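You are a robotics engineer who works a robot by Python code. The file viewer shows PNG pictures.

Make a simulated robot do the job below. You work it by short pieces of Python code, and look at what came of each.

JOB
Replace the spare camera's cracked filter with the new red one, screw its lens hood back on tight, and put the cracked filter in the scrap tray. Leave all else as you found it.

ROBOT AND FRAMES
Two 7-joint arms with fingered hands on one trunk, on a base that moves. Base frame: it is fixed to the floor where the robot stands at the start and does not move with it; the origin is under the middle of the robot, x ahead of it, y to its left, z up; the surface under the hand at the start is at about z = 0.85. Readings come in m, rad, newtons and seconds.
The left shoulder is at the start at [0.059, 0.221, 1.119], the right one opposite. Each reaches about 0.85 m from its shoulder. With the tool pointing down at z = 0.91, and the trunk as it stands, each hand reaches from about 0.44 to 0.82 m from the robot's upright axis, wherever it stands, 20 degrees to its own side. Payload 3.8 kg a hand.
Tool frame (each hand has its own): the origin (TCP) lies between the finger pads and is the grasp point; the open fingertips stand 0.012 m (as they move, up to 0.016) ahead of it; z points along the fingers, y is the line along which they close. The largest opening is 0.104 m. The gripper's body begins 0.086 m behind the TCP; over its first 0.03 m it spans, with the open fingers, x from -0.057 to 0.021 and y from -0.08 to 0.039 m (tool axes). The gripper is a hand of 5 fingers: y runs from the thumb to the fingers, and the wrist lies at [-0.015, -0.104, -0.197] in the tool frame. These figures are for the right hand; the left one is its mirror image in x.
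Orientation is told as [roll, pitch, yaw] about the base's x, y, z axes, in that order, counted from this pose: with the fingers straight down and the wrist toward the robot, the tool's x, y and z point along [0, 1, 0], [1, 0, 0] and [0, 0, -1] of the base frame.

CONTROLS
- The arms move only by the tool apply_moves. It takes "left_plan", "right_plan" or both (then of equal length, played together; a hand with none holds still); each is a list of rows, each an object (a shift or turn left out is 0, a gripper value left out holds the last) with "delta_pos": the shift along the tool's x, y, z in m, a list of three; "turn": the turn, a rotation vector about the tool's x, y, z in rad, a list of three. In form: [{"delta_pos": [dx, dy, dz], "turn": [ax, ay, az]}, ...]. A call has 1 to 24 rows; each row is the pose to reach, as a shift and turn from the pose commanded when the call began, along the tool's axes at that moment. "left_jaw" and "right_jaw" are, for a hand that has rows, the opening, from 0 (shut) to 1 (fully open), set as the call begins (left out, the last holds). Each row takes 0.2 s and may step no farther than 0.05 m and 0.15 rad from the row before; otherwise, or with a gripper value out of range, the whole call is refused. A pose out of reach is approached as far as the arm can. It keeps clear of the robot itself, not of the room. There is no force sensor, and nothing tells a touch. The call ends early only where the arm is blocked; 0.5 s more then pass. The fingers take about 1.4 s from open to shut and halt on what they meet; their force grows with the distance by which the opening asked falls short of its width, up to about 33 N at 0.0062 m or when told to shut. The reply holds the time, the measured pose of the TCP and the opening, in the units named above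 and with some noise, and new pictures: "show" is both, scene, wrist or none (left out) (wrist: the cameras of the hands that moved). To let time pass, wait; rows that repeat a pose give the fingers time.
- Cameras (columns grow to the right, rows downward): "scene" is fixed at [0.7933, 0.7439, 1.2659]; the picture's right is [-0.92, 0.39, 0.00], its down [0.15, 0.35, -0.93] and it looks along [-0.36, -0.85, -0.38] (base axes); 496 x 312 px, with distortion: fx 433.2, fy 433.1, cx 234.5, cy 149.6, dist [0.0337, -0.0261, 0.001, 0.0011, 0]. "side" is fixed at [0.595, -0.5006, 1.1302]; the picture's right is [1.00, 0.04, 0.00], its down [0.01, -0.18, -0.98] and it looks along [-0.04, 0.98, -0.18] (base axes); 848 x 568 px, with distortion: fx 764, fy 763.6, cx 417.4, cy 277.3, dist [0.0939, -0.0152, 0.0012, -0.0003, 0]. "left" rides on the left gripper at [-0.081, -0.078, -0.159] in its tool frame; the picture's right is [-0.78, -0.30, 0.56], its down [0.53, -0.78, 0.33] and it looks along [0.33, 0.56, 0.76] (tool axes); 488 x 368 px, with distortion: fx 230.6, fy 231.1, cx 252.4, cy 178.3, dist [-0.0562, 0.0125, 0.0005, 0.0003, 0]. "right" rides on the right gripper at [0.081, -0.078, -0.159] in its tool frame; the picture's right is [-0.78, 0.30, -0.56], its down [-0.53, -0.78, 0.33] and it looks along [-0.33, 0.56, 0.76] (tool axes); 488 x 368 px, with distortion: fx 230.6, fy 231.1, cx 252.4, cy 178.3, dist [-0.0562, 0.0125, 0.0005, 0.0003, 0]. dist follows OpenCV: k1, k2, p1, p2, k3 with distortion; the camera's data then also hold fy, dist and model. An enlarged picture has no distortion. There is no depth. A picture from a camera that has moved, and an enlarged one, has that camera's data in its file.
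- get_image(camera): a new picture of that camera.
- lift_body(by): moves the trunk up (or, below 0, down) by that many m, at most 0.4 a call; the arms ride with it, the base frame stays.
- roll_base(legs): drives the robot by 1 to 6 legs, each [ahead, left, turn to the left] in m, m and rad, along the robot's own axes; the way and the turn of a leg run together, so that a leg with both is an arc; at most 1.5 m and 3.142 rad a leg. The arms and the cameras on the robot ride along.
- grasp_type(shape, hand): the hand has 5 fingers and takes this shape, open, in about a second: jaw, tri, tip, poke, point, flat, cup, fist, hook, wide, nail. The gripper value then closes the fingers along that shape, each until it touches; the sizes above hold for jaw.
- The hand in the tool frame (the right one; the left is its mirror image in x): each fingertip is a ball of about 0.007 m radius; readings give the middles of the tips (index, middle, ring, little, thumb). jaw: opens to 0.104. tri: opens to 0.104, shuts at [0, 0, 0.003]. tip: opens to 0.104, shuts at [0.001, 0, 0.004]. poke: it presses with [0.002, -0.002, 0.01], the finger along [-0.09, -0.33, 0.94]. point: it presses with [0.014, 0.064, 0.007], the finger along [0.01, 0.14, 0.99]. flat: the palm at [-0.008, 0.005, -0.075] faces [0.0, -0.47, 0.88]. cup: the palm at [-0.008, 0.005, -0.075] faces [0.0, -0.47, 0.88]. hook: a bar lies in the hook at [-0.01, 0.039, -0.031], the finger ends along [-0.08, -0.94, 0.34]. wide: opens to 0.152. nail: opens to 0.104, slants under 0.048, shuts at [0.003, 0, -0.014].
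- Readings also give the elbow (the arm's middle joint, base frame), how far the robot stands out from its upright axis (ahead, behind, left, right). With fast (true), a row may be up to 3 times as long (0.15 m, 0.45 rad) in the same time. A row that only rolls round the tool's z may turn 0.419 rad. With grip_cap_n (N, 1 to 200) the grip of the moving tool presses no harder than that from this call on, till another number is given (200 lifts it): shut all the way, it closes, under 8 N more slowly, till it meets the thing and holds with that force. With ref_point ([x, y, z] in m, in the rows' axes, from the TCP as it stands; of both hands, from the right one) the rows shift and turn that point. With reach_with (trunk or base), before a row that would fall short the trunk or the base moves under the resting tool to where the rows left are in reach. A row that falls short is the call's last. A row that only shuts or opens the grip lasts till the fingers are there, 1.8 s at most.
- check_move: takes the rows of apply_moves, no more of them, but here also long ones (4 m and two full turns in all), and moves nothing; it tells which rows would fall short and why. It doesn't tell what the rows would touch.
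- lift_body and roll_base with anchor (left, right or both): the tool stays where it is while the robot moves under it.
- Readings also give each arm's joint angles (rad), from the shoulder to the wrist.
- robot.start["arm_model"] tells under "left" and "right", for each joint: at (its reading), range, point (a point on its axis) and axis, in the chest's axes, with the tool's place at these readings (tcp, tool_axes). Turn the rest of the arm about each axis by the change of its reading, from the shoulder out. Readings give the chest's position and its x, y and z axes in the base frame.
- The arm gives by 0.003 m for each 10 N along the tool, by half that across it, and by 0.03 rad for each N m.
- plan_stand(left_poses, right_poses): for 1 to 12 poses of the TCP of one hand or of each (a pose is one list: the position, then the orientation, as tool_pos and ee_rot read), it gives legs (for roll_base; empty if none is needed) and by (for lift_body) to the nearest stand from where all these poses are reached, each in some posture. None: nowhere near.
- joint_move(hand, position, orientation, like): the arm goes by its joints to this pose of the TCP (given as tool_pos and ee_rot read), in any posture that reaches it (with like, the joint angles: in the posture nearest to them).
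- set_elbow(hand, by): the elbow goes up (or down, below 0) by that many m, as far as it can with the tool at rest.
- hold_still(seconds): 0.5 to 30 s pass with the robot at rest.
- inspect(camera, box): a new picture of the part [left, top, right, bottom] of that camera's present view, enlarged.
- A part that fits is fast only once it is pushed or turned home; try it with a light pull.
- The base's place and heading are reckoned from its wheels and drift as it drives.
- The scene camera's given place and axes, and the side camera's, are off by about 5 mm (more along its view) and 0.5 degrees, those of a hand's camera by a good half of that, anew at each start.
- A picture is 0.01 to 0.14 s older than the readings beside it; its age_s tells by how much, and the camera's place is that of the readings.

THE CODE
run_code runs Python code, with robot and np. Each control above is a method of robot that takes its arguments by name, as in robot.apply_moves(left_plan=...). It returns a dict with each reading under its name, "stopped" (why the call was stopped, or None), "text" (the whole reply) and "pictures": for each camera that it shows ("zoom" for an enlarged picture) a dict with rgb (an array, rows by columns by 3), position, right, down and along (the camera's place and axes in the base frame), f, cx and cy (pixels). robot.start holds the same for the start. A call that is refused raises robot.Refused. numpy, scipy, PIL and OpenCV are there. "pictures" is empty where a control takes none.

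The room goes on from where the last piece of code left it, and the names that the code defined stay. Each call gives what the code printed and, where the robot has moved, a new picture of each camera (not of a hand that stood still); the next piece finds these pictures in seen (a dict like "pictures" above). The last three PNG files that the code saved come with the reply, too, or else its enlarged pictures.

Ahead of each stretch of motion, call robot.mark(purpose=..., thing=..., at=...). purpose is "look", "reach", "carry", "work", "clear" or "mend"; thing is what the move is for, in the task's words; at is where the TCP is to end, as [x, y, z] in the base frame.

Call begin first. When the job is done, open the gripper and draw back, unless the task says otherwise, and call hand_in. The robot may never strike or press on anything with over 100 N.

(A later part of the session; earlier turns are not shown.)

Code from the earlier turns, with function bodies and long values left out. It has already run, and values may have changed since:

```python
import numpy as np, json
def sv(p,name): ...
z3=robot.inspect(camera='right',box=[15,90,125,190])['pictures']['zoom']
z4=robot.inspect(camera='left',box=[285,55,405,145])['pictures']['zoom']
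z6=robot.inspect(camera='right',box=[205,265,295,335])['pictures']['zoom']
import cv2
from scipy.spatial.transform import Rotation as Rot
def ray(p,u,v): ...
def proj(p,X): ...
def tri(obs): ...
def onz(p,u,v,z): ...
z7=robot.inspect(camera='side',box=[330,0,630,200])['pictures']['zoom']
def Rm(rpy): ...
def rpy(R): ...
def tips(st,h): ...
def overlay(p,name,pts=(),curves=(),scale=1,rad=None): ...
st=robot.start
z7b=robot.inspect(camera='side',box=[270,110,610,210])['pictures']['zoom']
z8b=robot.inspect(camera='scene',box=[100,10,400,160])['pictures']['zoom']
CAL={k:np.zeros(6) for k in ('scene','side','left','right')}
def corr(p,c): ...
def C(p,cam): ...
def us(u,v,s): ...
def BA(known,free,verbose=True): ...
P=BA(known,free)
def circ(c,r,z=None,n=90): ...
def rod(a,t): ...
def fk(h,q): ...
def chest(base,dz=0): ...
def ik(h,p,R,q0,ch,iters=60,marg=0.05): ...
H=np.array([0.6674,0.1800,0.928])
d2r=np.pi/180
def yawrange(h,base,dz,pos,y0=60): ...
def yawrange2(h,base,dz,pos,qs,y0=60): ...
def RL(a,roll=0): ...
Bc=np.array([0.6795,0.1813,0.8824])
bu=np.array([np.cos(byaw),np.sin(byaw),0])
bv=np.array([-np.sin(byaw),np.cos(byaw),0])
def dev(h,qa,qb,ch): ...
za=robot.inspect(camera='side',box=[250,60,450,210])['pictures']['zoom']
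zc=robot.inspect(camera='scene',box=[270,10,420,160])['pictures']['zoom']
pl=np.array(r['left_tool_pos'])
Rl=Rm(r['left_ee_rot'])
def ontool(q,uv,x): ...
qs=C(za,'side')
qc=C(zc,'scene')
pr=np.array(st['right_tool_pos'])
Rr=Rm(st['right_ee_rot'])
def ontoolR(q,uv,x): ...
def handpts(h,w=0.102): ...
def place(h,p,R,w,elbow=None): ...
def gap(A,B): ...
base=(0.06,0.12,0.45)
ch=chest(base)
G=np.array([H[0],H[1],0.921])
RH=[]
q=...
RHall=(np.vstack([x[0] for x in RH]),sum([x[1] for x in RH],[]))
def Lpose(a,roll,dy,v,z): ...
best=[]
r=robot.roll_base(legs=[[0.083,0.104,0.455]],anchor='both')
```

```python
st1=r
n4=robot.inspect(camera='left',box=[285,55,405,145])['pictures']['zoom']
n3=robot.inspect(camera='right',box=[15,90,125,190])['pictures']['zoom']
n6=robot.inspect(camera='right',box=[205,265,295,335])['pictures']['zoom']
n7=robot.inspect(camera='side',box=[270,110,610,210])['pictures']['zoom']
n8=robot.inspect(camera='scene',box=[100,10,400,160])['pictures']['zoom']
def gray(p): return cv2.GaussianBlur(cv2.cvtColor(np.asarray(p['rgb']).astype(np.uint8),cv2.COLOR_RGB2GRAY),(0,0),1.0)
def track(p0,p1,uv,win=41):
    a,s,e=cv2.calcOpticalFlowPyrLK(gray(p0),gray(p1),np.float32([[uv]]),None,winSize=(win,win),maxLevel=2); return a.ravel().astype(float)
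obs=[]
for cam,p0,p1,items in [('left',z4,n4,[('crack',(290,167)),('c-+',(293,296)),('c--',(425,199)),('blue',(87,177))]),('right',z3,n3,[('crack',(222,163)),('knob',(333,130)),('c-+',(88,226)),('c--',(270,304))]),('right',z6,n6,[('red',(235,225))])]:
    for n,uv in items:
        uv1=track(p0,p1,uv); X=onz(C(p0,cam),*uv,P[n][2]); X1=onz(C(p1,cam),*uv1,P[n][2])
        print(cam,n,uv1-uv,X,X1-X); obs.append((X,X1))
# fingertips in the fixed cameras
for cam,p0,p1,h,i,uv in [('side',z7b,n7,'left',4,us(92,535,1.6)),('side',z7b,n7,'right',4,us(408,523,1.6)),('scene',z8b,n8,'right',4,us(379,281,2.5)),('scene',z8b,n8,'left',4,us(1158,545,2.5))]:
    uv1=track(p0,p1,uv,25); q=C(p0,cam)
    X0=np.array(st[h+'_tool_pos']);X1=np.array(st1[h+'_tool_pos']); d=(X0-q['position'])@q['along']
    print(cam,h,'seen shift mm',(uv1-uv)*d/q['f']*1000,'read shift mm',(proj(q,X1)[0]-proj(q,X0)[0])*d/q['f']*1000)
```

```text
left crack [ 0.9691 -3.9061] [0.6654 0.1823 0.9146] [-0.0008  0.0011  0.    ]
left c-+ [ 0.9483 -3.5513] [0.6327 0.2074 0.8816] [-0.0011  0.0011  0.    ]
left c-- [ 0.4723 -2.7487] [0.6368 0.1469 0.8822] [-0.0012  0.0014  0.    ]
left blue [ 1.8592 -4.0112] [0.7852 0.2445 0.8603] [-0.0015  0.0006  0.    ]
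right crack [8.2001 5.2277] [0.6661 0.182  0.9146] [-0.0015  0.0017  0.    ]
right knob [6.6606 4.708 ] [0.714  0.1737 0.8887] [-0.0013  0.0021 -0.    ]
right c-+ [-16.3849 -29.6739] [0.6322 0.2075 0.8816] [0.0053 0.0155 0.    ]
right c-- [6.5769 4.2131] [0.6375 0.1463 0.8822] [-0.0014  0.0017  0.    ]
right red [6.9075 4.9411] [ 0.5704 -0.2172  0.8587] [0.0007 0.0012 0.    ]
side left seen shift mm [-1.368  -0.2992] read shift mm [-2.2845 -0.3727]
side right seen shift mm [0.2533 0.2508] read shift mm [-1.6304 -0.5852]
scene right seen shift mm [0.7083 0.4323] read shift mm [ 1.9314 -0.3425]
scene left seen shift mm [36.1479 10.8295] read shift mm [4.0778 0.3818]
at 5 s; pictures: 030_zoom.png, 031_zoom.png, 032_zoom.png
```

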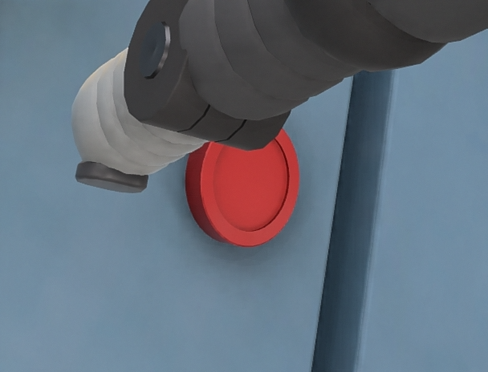

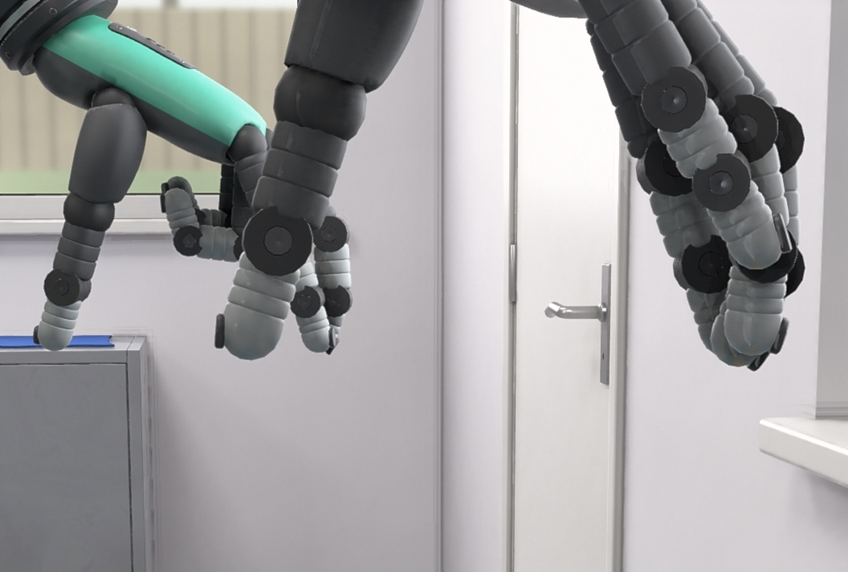

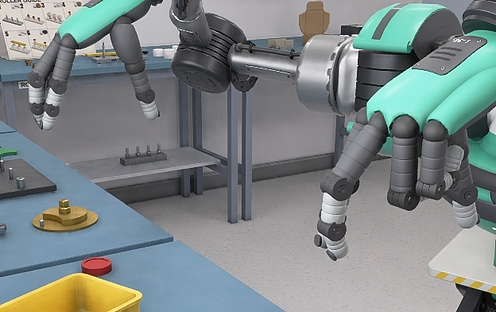

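```python
from scipy.interpolate import CubicSpline, PchipInterpolator
from scipy.spatial.transform import RotationSpline, Slerp
DR=np.array([-0.0013,0.0015,0])
def C(p,cam):
    q=corr(p,CAL[cam])
    if cam in('scene','side'): q['position']=q['position']+DR
    return q
H=H+DR; Bc=Bc+DR; RED=P['red']+np.array([0.0007,0.0012,0]); TZ=0.849
last=st1
cmd={h:(np.array(st1[h+'_tool_pos']),Rm(st1[h+'_ee_rot'])) for h in('left','right')}
def meas(h,r=None):
    r=r or last; return np.array(r[h+'_tool_pos']),Rm(r[h+'_ee_rot'])
def curchest(): return np.array(last['chest position']),np.array(last['chest axes']).T
def path(h,keys,n=None,vmax=0.04,wmax=0.135,ease=(1,1),start=None):
    """poses (one per row) through the key poses, smooth, eased"""
    K=[start or cmd[h]]+list(keys)
    ps=np.array([k[0] for k in K]); Rs=Rot.from_matrix(np.array([k[1] for k in K]))
    d=[max(np.linalg.norm(ps[i+1]-ps[i])/vmax,(Rs[i+1]*Rs[i].inv()).magnitude()/wmax,0.3) for i in range(len(K)-1)]
    t=np.r_[0,np.cumsum(d)]
    fp=PchipInterpolator(t,ps) if len(K)>2 else (lambda s:ps[0]+np.outer(s/t[-1],ps[1]-ps[0]))
    fr=Slerp(t,Rs)
    tt=np.linspace(0,t[-1],400); Pp=fp(tt); Rr=fr(tt)
    ds=np.maximum(np.linalg.norm(np.diff(Pp,axis=0),axis=1)/vmax,(Rr[1:]*Rr[:-1].inv()).magnitude()/wmax)+1e-6
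    S=np.r_[0,np.cumsum(ds)]
    if n is None: n=int(np.ceil(S[-1]+0.8*ease[0]+1.2*ease[1]))
    i=np.arange(n)+0.5
    w=np.ones(n)
    if ease[0]: w=np.minimum(w,(i+.3)/(1.8*ease[0]))
    if ease[1]: w=np.minimum(w,(n-i+.2)/(2.6*ease[1]))
    s=np.cumsum(w)/w.sum()*S[-1]
    ts=np.clip(np.interp(s,S,tt),0,t[-1])
    return list(zip(fp(ts),fr(ts).as_matrix()))
def rows(h,poses):
    p0,Rc=cmd[h]
    return [{'delta_pos':[float(v) for v in Rc.T@(p-p0)],'turn':[float(v) for v in Rot.from_matrix(Rc.T@R).as_rotvec()]} for p,R in poses]
def report(r,hands=('left','right')):
    print('t',r['t'],'stopped',r['stopped'])
    for h in hands:
        p,R=meas(h,r); print(h,p,np.degrees(rpy(R)).round(1),'err mm',((p-cmd[h][0])*1000).round(1),'deg',np.degrees(Rot.from_matrix(R@cmd[h][1].T).as_rotvec()).round(2),'w',r[h+'_grip_width'],'q',r[h+'_joint angles'])
def go(left=None,right=None,quiet=False,**kw):
    global last
    a={}
    if left is not None: a['left_plan']=rows('left',left)
    if right is not None: a['right_plan']=rows('right',right)
    r=robot.apply_moves(**a,**kw); last=r
    for h,ps in(('left',left),('right',right)):
        if ps is not None: cmd[h]=(np.array(ps[-1][0]),np.array(ps[-1][1]))
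    if r['stopped'] or 'short' in r['text']: print(r['text'])
    if not quiet: report(r,[h for h,ps in(('left',left),('right',right)) if ps is not None])
    return r
def chk(left=None,right=None):
    a={}
    if left is not None: a['left_plan']=rows('left',left)
    if right is not None: a['right_plan']=rows('right',right)
    print(robot.check_move(**a)['text'])
def Ry(y): return Rm([0,0,y*d2r])
PL,RLh=Lpose(55,0,-3,0.022,0.8735)
preL=PL-0.035*RLh[:,2]
LP=path('left',[(PL-0.10*RLh[:,2]+np.array([-0.01,0,0.02]),RLh),(preL,RLh)],n=15)
RP=path('right',[(np.array([H[0],H[1],0.985]),Ry(-90))],n=15)
chk(LP,RP)
ch=curchest(); ql=last['left_joint angles']; qr=last['right_joint angles']
for (pl_,Rl_),(pr_,Rr_) in zip(LP,RP):
    ql,e1,el1=ik('left',pl_,Rl_,ql,ch); qr,e2,el2=ik('right',pr_,Rr_,qr,ch)
    print(pl_,pr_,round(e1,4),round(e2,4),gap(place('left',pl_,Rl_,0.102,el1),place('right',pr_,Rr_,0.08,el2)))
```

```text
every row is in reach
left fingertips at the last pose, as now bent (base frame): [[0.733, 0.229, 0.899], [0.734, 0.238, 0.885], [0.666, 0.292, 0.905], [0.664, 0.304, 0.9], [0.615, 0.229, 0.893]]
right fingertips at the last pose, as now bent (base frame): [[0.672, 0.125, 0.982], [0.655, 0.124, 0.981], [0.638, 0.124, 0.985], [0.623, 0.126, 1.004], [0.666, 0.242, 0.983]]
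[0.4909 0.3472 1.0832] [ 0.6088 -0.0241  1.1066] 0.0001 0.0 (np.float64(0.1979), 'cam', 'cam')
[0.5168 0.3459 1.0744] [ 0.6132 -0.0082  1.0972] 0.0 0.0 (np.float64(0.1831), 'cam', 'cam')
[0.5414 0.3433 1.0642] [0.6176 0.0077 1.0878] 0.0 0.0 (np.float64(0.1705), 'cam', 'cam')
[0.564  0.3395 1.0529] [0.6221 0.0236 1.0784] 0.0 0.0 (np.float64(0.1599), 'cam', 'cam')
[0.5847 0.3345 1.0405] [0.6265 0.0395 1.069 ] 0.0 0.0 (np.float64(0.1514), 'cam', 'cam')
[0.6032 0.3285 1.0273] [0.631  0.0554 1.0596] 0.0 0.0 (np.float64(0.145), 'cam', 'cam')
[0.6196 0.3215 1.0132] [0.6354 0.0713 1.0502] 0.0 0.0 (np.float64(0.1409), 'cam', 'cam')
[0.6339 0.3138 0.9984] [0.6398 0.0873 1.0407] 0.0 0.0 (np.float64(0.1395), 'cam', 'cam')
[0.6458 0.3053 0.9831] [0.6443 0.1032 1.0313] 0.0 0.0 (np.float64(0.1341), 'cam', 'flange')
[0.6555 0.2963 0.9673] [0.6487 0.1191 1.0219] 0.0 0.0 (np.float64(0.1241), 'cam', 'flange')
[0.6628 0.2867 0.9511] [0.6531 0.135  1.0125] 0.0 0.0 (np.float64(0.1086), 'thumb', 'thumb')
[0.6692 0.2702 0.9304] [0.6576 0.1509 1.0031] 0.0 0.0 (np.float64(0.0908), 'thumb', 'thumb')
[0.6731 0.2512 0.9112] [0.662  0.1668 0.9937] 0.0 0.0 (np.float64(0.0763), 'thumb', 'thumb')
[0.6746 0.2385 0.8988] [0.6649 0.1772 0.9875] 0.0 0.0017 (np.float64(0.0656), 'cam', 'flange')
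[0.675  0.2334 0.8936] [0.6661 0.1815 0.985 ] 0.0 0.004 (np.float64(0.0602), 'palm0', 'thumb')
at 5 s; pictures: scene, side
```

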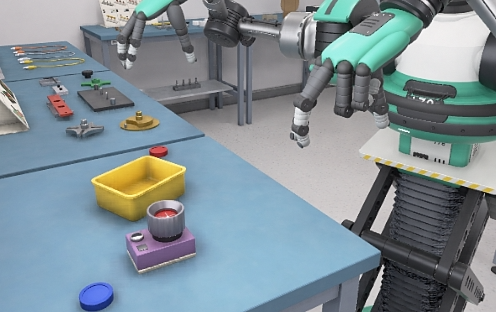

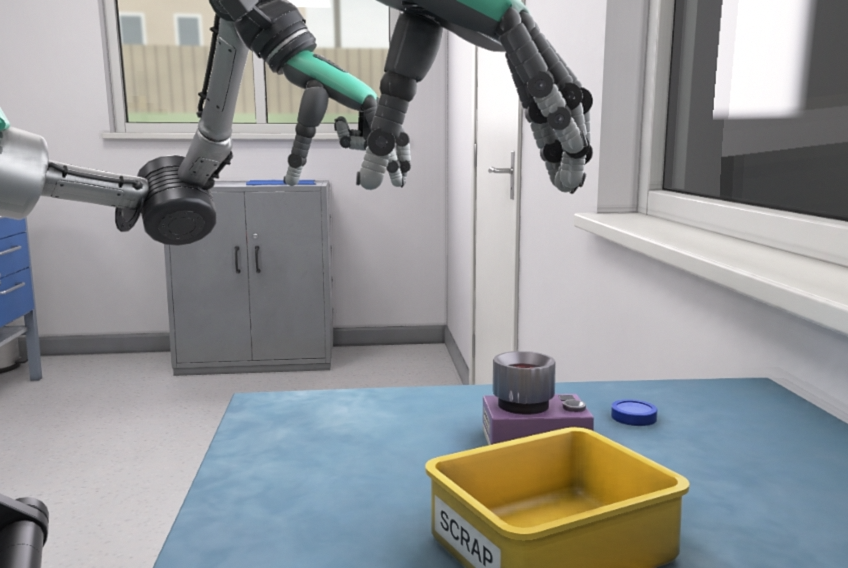

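```python
robot.mark(purpose='reach',thing='lens hood (right hand) and camera body (left hand)',at=[float(H[0]),float(H[1]),0.921])
last=robot.grasp_type(shape='tri',hand='right')
RP=path('right',[(np.array([H[0],H[1],0.975]),Ry(-85))],n=15)
r=go(LP,RP,right_jaw=0.74,left_jaw=1.0)
print(r['left_fingertips'],r['right_fingertips'],r['left_elbow'],r['right_elbow'],r['chest position'])
def bodycurves():
    cs=[Bc+su*0.045*bu+sv_*0.0305*bv for su,sv_ in((1,1),(1,-1),(-1,-1),(-1,1),(1,1))]
    return [np.array(cs),circ(H,0.0285,0.928)]
def look(cam,box,name,scale=1,curves=None,showtips=True):
    z=robot.inspect(camera=cam,box=box)['pictures']['zoom']
    T=np.vstack([tips(last,'left')[[0,1,4]],tips(last,'right')[[0,1,4]]]) if showtips else []
    overlay(C(z,cam),name,T,bodycurves() if curves is None else curves,scale=scale,rad=0.007); return z
a1=look('side',[420,200,680,460],'o1.png',1.5)
a2=look('left',[200,170,440,368],'o2.png',2.2)
a3=look('right',[130,150,370,350],'o3.png',2.2)
```

```text
t 10.0 stopped None
left [0.6761 0.2334 0.8951] [-55.    0.1   2.1] err mm [1.1 0.  1.5] deg [-0.01  0.11 -0.18] w 0.1022 q [1.079, -0.019, -0.691, 1.009, 1.272, -0.925, 0.325]
right [0.6658 0.1834 0.9736] [  0.   -0.1 -85.1] err mm [-0.3  1.9 -1.4] deg [-0.11 -0.01 -0.14] w 0.0769 q [2.103, 0.344, -2.042, 1.138, -1.447, 1.981, -0.562]
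[[-0.0077, 0.0577, 0.0022], [0.0084, 0.0586, 0.0044], [0.0247, -0.0077, -0.0543], [0.0356, -0.0078, -0.0617], [-0.0001, -0.0604, 0.0025]] [[0.0084, 0.0458, 0.0037], [-0.0088, 0.0451, 0.0035], [-0.0252, -0.0066, -0.0549], [-0.0366, -0.0085, -0.0619], [0.0005, -0.047, 0.0037]] [0.2405, 0.4275, 0.9566] [0.4832, 0.0002, 1.2091] [0.0737, 0.127, 1.1258]
at 10 s; pictures: scene, right, left, side, o1.png, o2.png, o3.png
```

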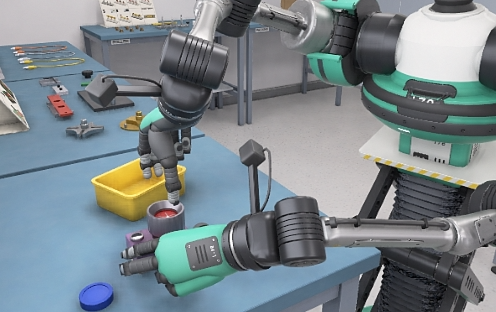

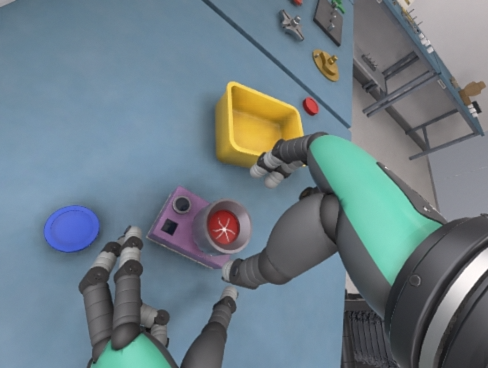

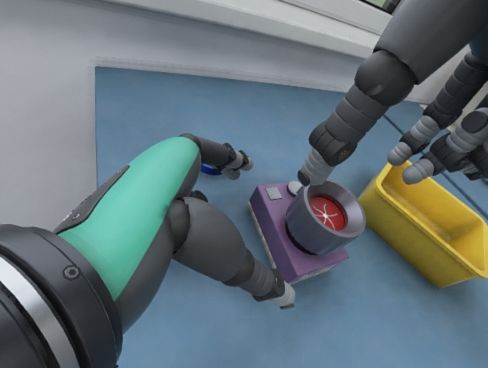

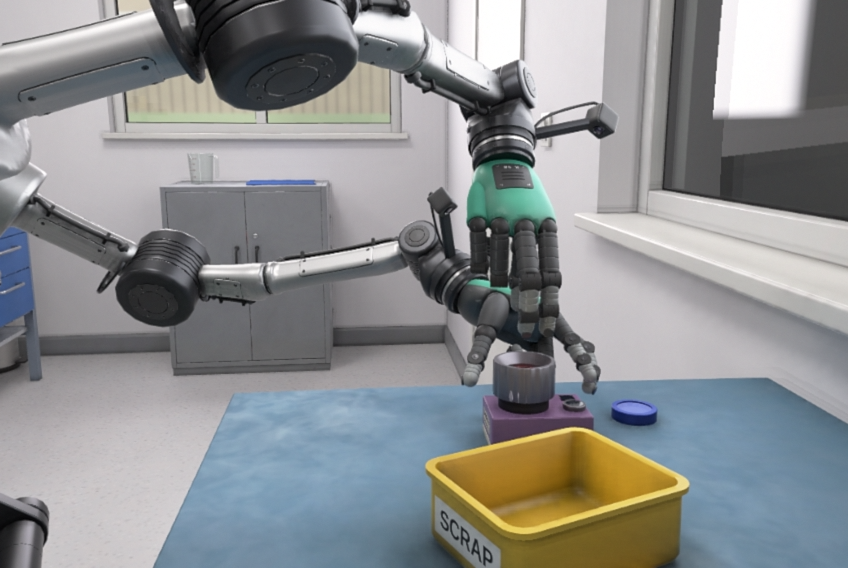

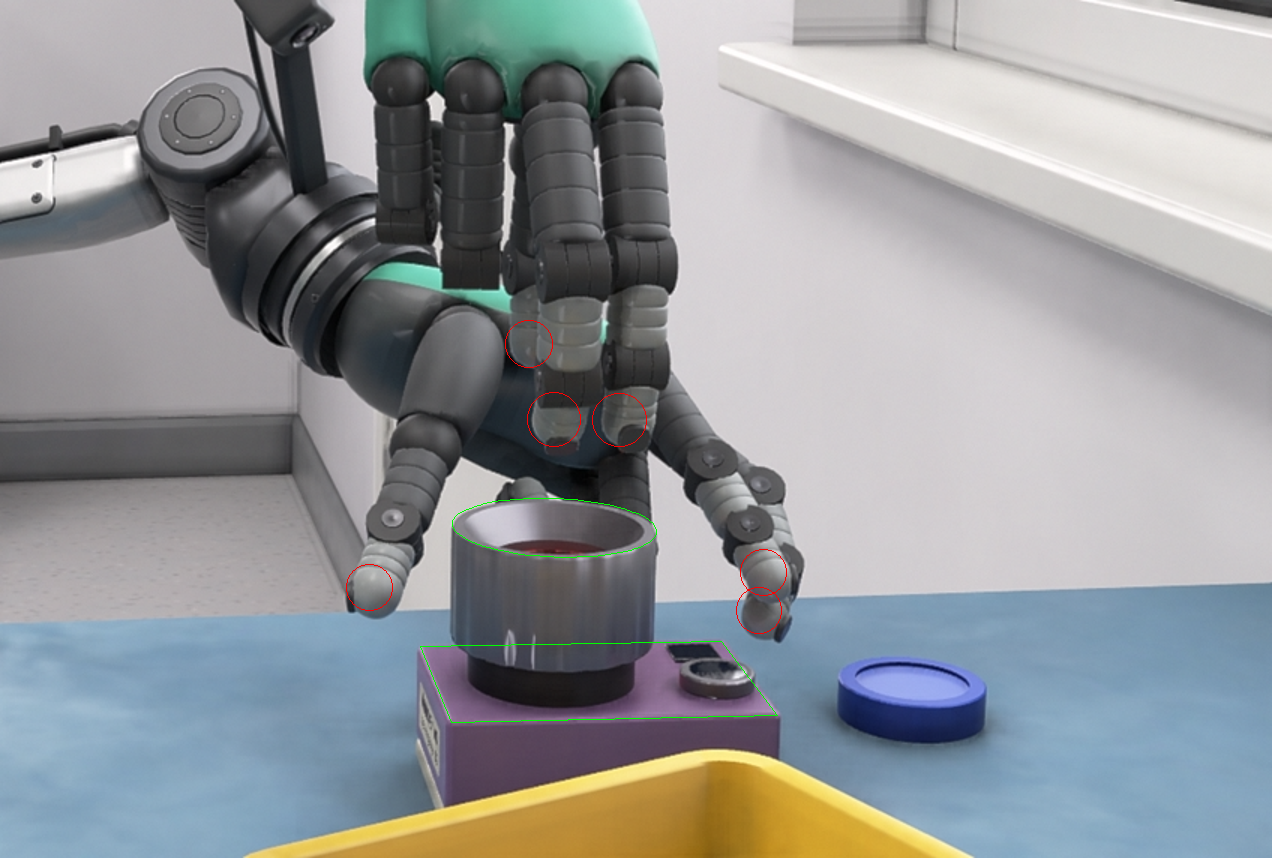

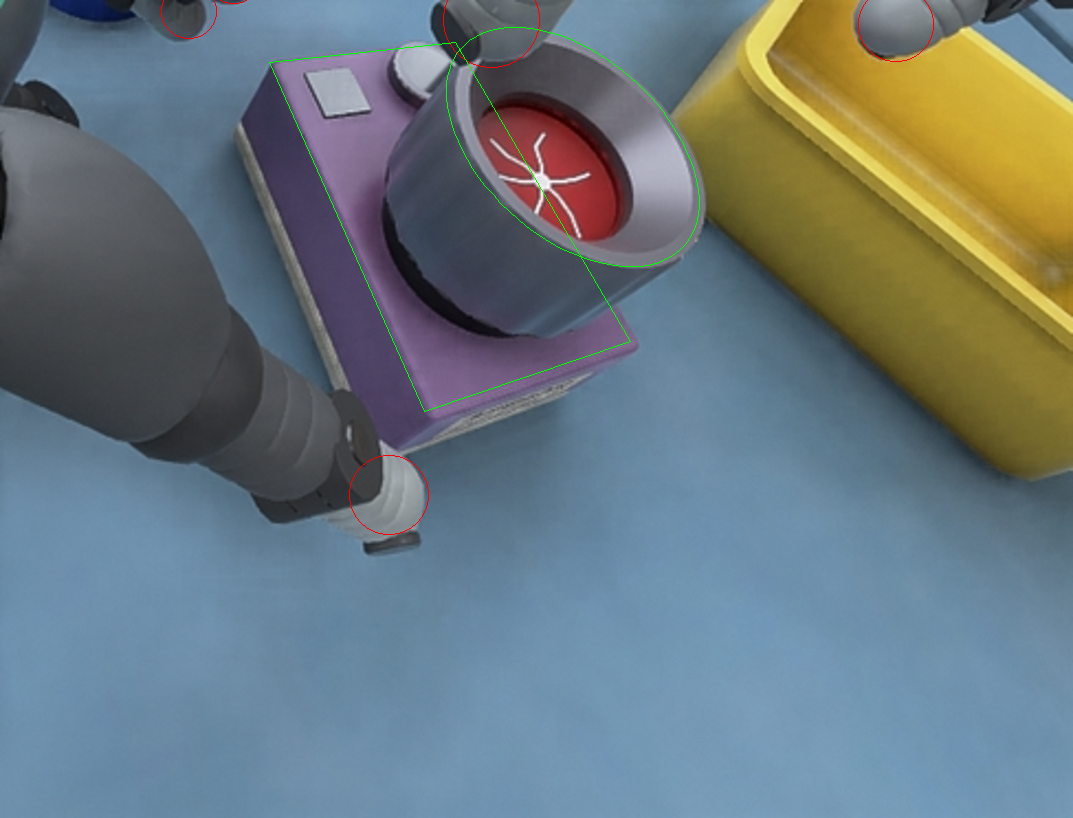

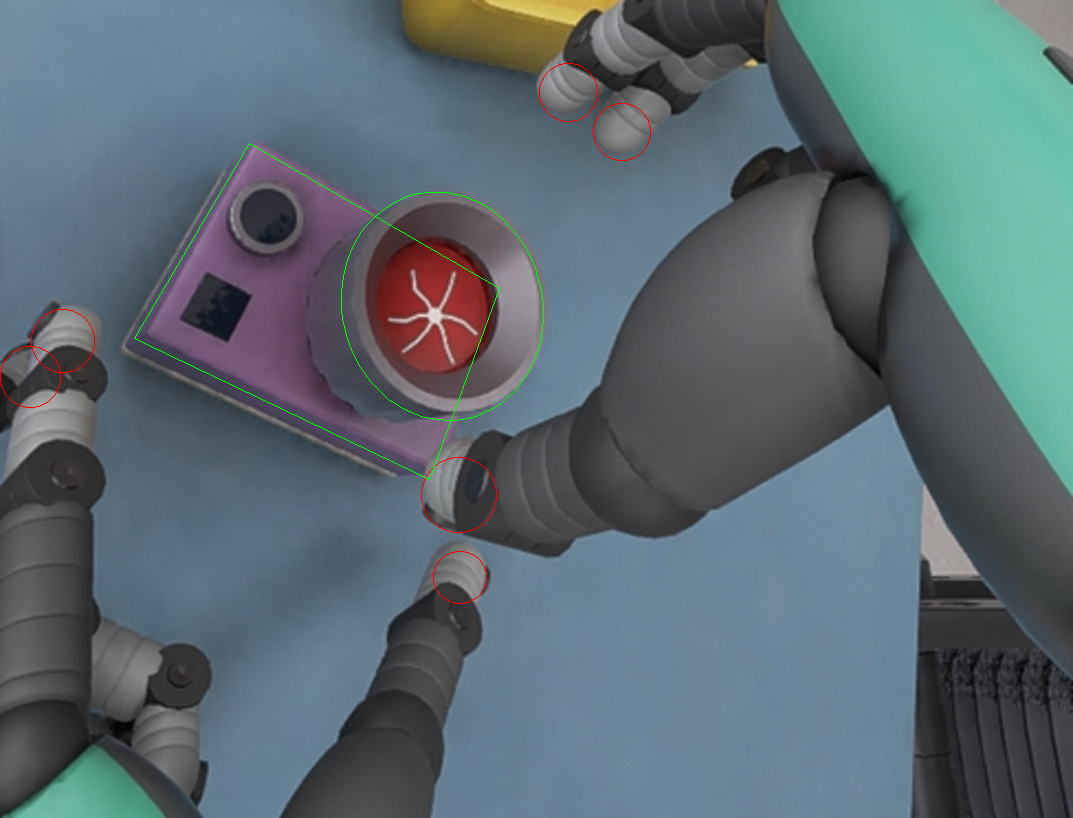

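```python
for h in('left','right'): cmd[h]=meas(h)
PL2=PL+np.array([0.0002,0,0])
robot.mark(purpose='reach',thing='spare camera body (hold it steady)',at=[float(v) for v in PL2])
r=go(left=path('left',[(PL2,RLh)],n=4),quiet=True)
r=go(left=[cmd['left']],left_jaw=0.0)
print(r['left_fingertips'])
a1=look('side',[420,250,660,460],'o1.png',1.5)
a2=look('scene',[100,150,260,312],'o2.png',2.2)
a3=look('right',[130,170,310,320],'o3.png',2.2)
```

```text
t 12.1 stopped None
left [0.6773 0.206  0.8714] [-55.2  -0.2   2.5] err mm [ 0.9  1.3 -2.1] deg [-0.17 -0.18  0.22] w 0.0904 q [1.082, -0.023, -0.819, 0.991, 1.326, -0.808, 0.346]
[[-0.0087, 0.0517, 0.0039], [0.009, 0.0503, 0.0048], [0.0247, -0.0077, -0.0543], [0.0356, -0.0078, -0.0617], [0.0009, -0.0586, 0.0019]]
at 12 s; pictures: scene, left, side, o1.png, o2.png, o3.png
```

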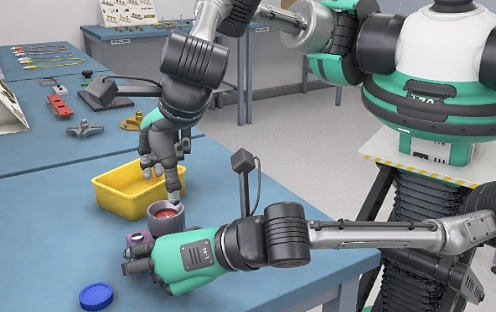

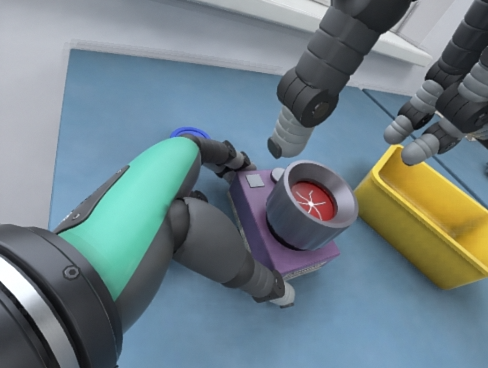

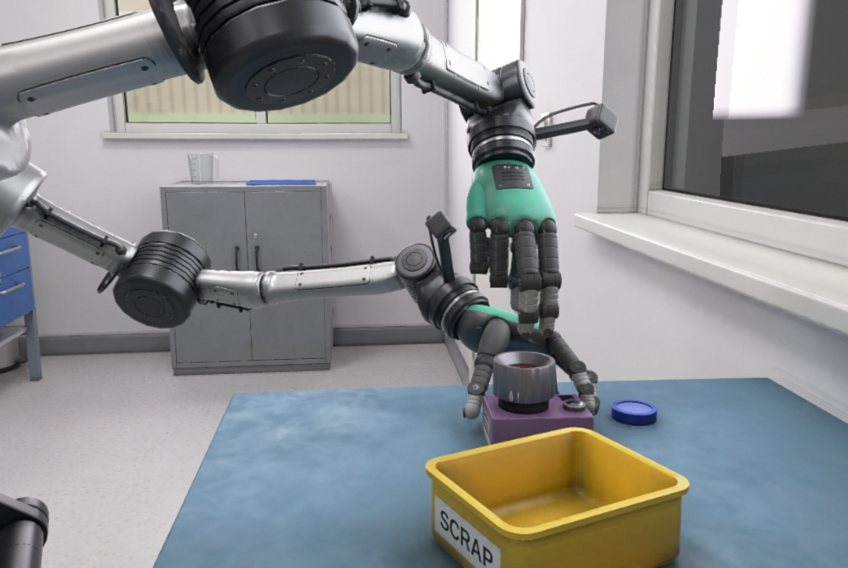

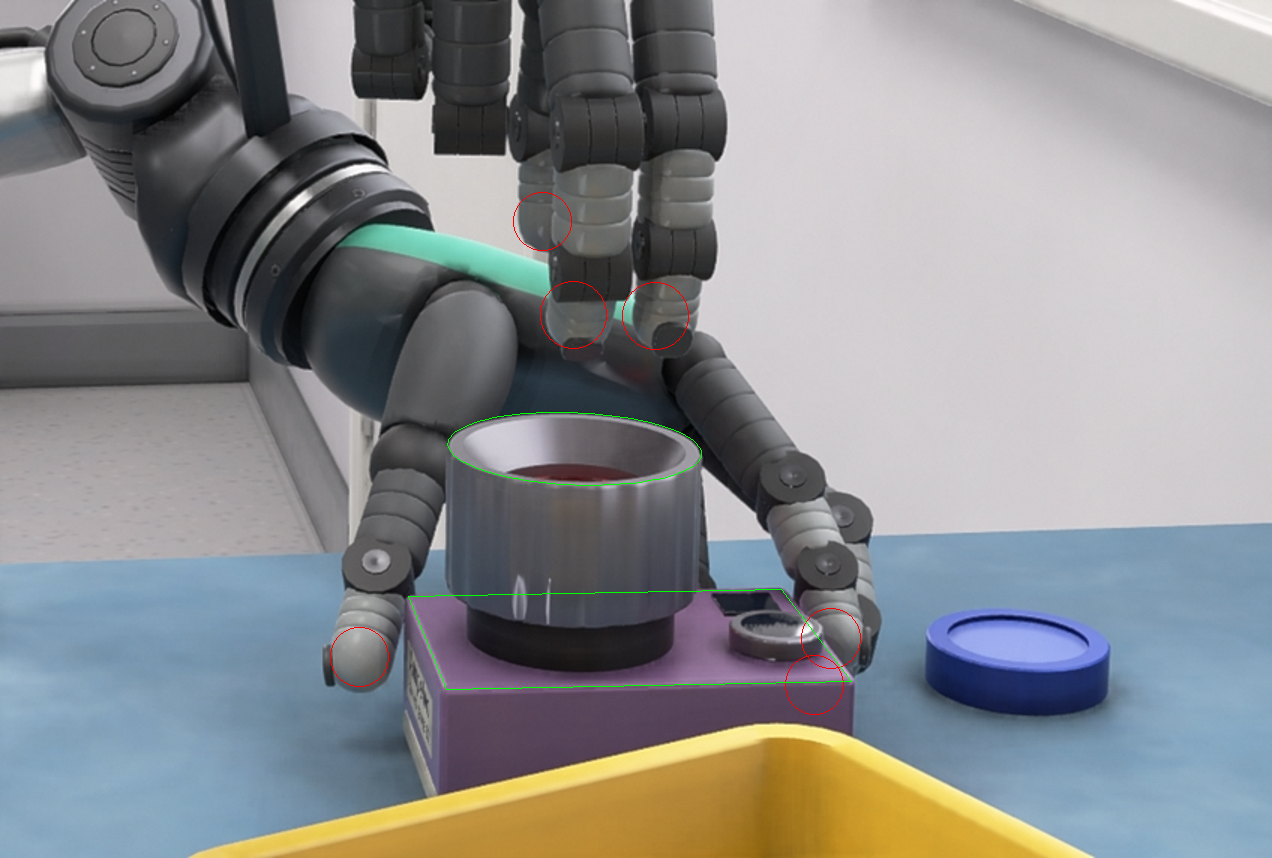

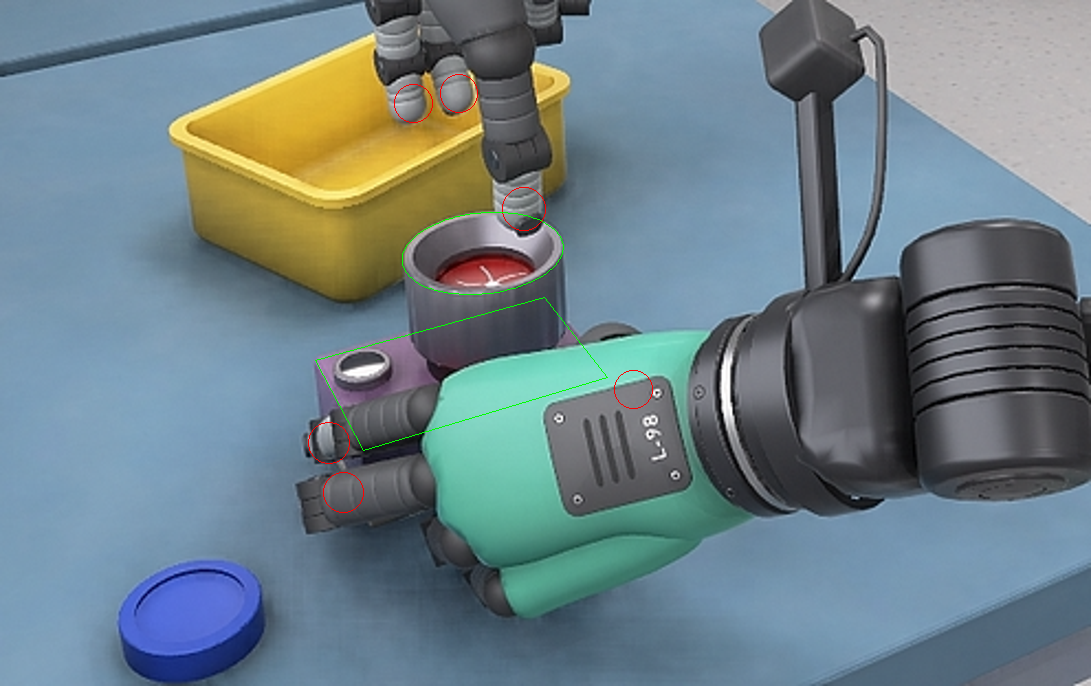

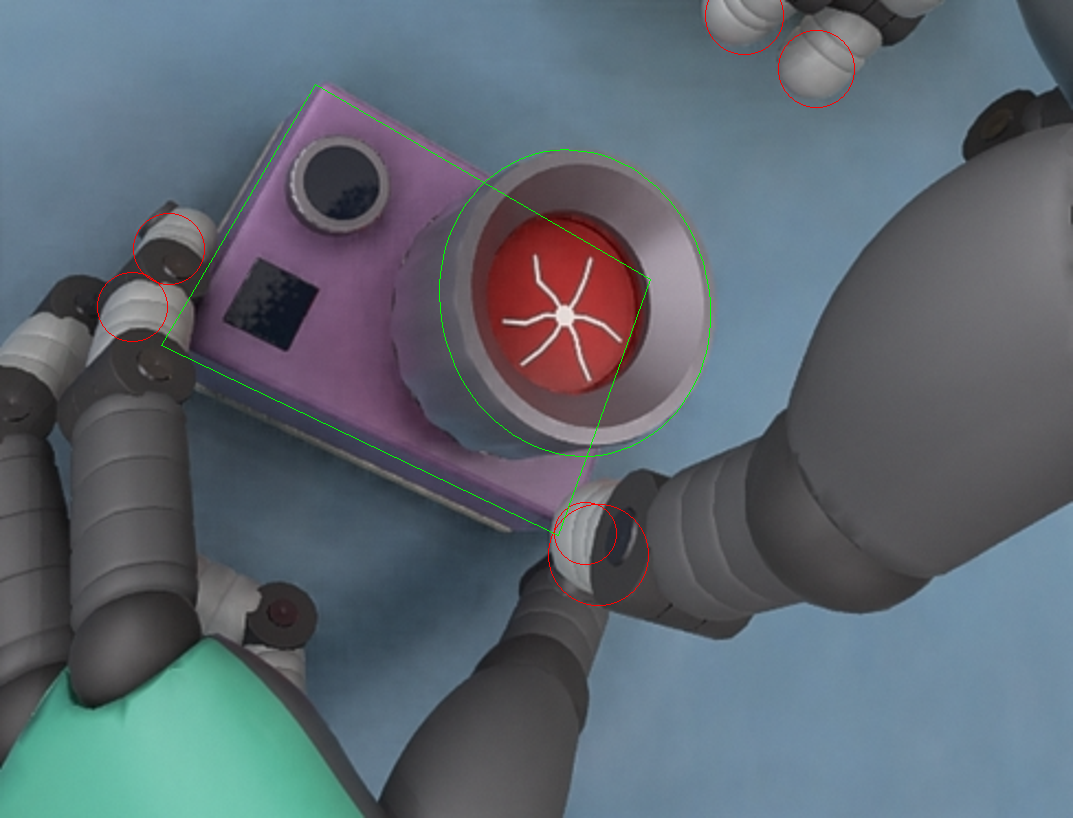

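```python
a1=look('side',[440,365,520,445],'o1.png',1.2,showtips=False,curves=[])
a2=look('left',[225,230,345,330],'o2.png',2,showtips=False)
a3=look('left',[195,125,295,205],'o3.png',2,showtips=False)
tp=tips(last,'left'); print(np.c_[(tp-Bc)@bu,(tp-Bc)@bv,tp[:,2]])
A=place('left',*meas('left'),0.09); i=(A[0][:,2]-A[0][:,3]).argmin(); print(A[0][i],A[1][i])
```

```text
[[ 0.0525  0.0125  0.8765]
 [ 0.0516  0.0219  0.8614]
 [-0.0036  0.0822  0.8821]
 [-0.0031  0.0945  0.8774]
 [-0.0573  0.025   0.8694]]
[0.6887 0.265  0.8609 0.01  ] lit
at 12 s; pictures: o1.png, o2.png, o3.png
```

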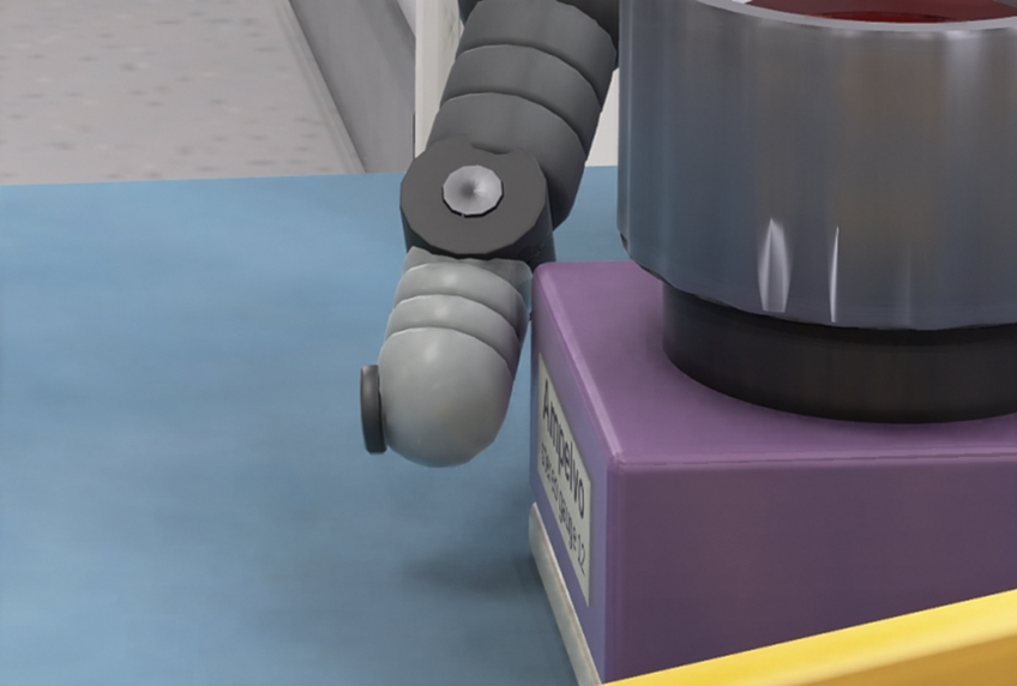

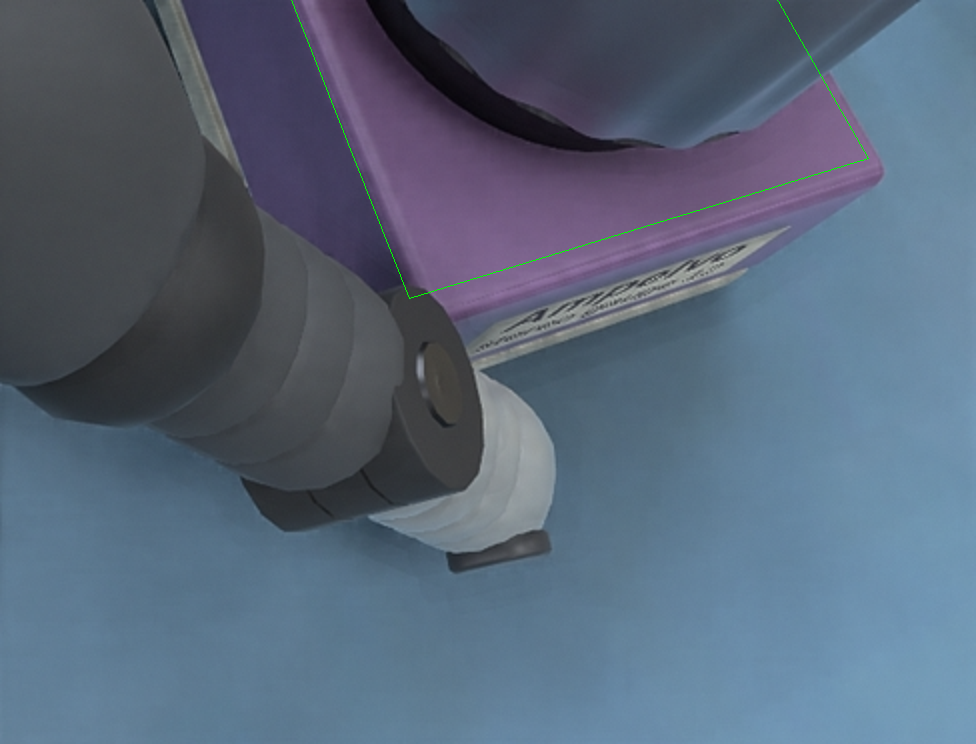

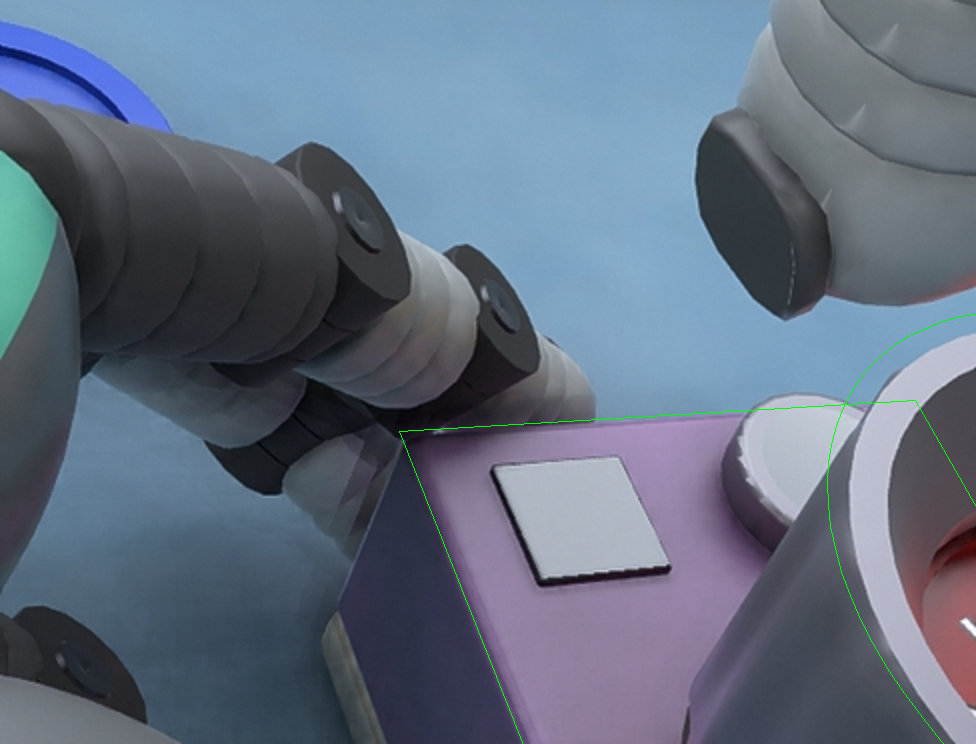

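```python
def fitcirc(views,r,z,c0):
    pass
A=place('left',*meas('left'),0.095,np.array(last['left_elbow']))
ch=curchest(); qr=last['right_joint angles']
for zg in (0.920,):
    for y in range(-85,56,10):
        g=np.array([H[0],H[1],zg]); qr,e,el=ik('right',g,Ry(y),qr,ch)
        print(zg,y,round(e,4),gap(A,place('right',g,Ry(y),0.068,el)))
g=np.array([H[0],H[1],0.920])
chk(right=[(g+[0,0,0.025],Ry(-85)),(g,Ry(-85))]+[(g,Ry(y)) for y in range(-75,66,10)])
```

```text
0.92 -85 0.0 (np.float64(0.0212), 'cam', 'flange')
0.92 -75 0.0 (np.float64(0.016), 'cam', 'flange')
0.92 -65 0.0 (np.float64(0.0143), 'cam', 'flange')
0.92 -55 0.0 (np.float64(0.0158), 'thumb', 'thumb')
0.92 -45 0.0 (np.float64(0.0175), 'thumb', 'thumb')
0.92 -35 0.0 (np.float64(0.0205), 'thumb', 'thumb')
0.92 -25 0.0 (np.float64(0.0234), 'cam', 'cam')
0.92 -15 0.0 (np.float64(0.0147), 'cam', 'cam')
0.92 -5 0.0 (np.float64(0.0144), 'cam', 'cam')
0.92 5 0.0 (np.float64(0.0226), 'cam', 'cam')
0.92 15 0.0 (np.float64(0.0245), 'index', 'index')
0.92 25 0.0 (np.float64(0.0226), 'index', 'index')
0.92 35 0.0 (np.float64(0.0221), 'index', 'index')
0.92 45 0.0 (np.float64(0.0204), 'index', 'mid')
0.92 55 0.0 (np.float64(0.018), 'index', 'mid')
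right hand would fall short: row 17 (row 17: joint 7 at its end (1 is at the shoulder); short by 0.001 m and 0.105 rad; another posture of the arm reaches the last pose; with reach_with the robot looks for a place from which the rows are in reach)
right fingertips at the last pose, as now bent (base frame): [[0.677, 0.226, 0.917], [0.693, 0.218, 0.917], [0.686, 0.164, 0.976], [0.696, 0.158, 0.983], [0.646, 0.138, 0.918]]
at 12 s; pictures: scene, side
```

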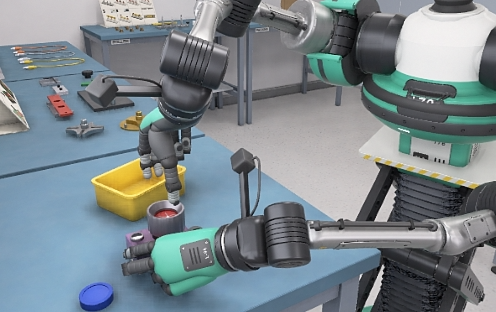

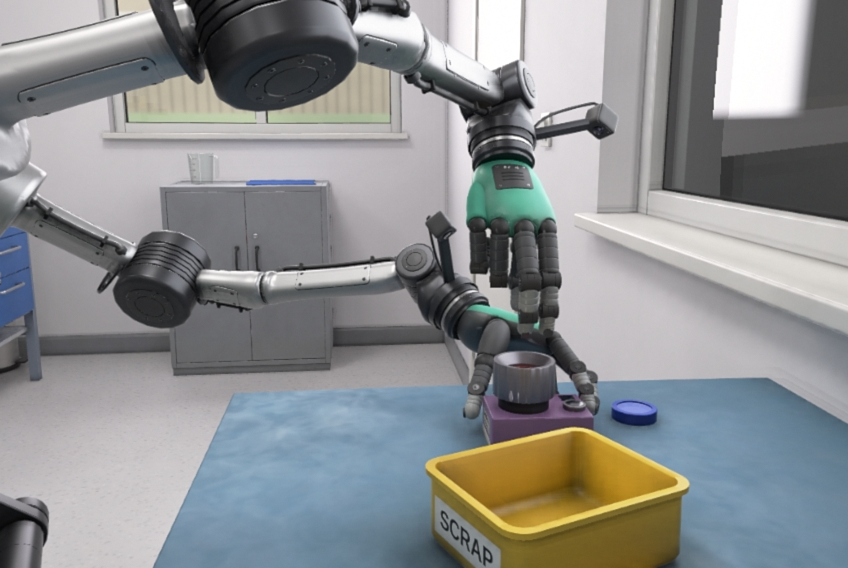

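```python
ref_side=robot.inspect(camera='side',box=[470,330,610,425])['pictures']['zoom']
g=np.array([H[0]-0.0002,H[1],0.920])
robot.mark(purpose='reach',thing='lens hood',at=[float(v) for v in g])
r=go(right=path('right',[(g,Ry(-85))],n=4))
r=go(right=[cmd['right']],right_jaw=0.0)
print(r['right_fingertips'],r['left_tool_pos'],r['left_grip_width'])
a1=look('side',[440,280,660,440],'o1.png',1.3)
a2=look('left',[230,120,410,290],'o2.png',2)
a3=look('right',[160,130,360,340],'o3.png',2)
```

```text
t 13.5 stopped None
right [0.6671 0.1818 0.9217] [  0.1   0.1 -85.1] err mm [1.2 0.3 1.7] deg [ 0.06 -0.05 -0.08] w 0.0769 q [2.056, 0.335, -2.124, 1.162, -1.422, 1.868, -0.522]
t 15.3 stopped None
right [0.6671 0.1822 0.9218] [  0.1   0.2 -85.1] err mm [1.2 0.7 1.8] deg [ 0.18 -0.04 -0.08] w 0.043 q [2.056, 0.335, -2.124, 1.162, -1.421, 1.866, -0.522]
[[0.0089, 0.0318, 0.0041], [-0.0094, 0.0315, 0.0028], [-0.0247, -0.0064, -0.0605], [-0.0365, -0.0081, -0.067], [0.0009, -0.0322, 0.0026]] [0.6772, 0.2058, 0.8713] 0.0875
at 15 s; pictures: scene, right, side, o1.png, o2.png, o3.png
```

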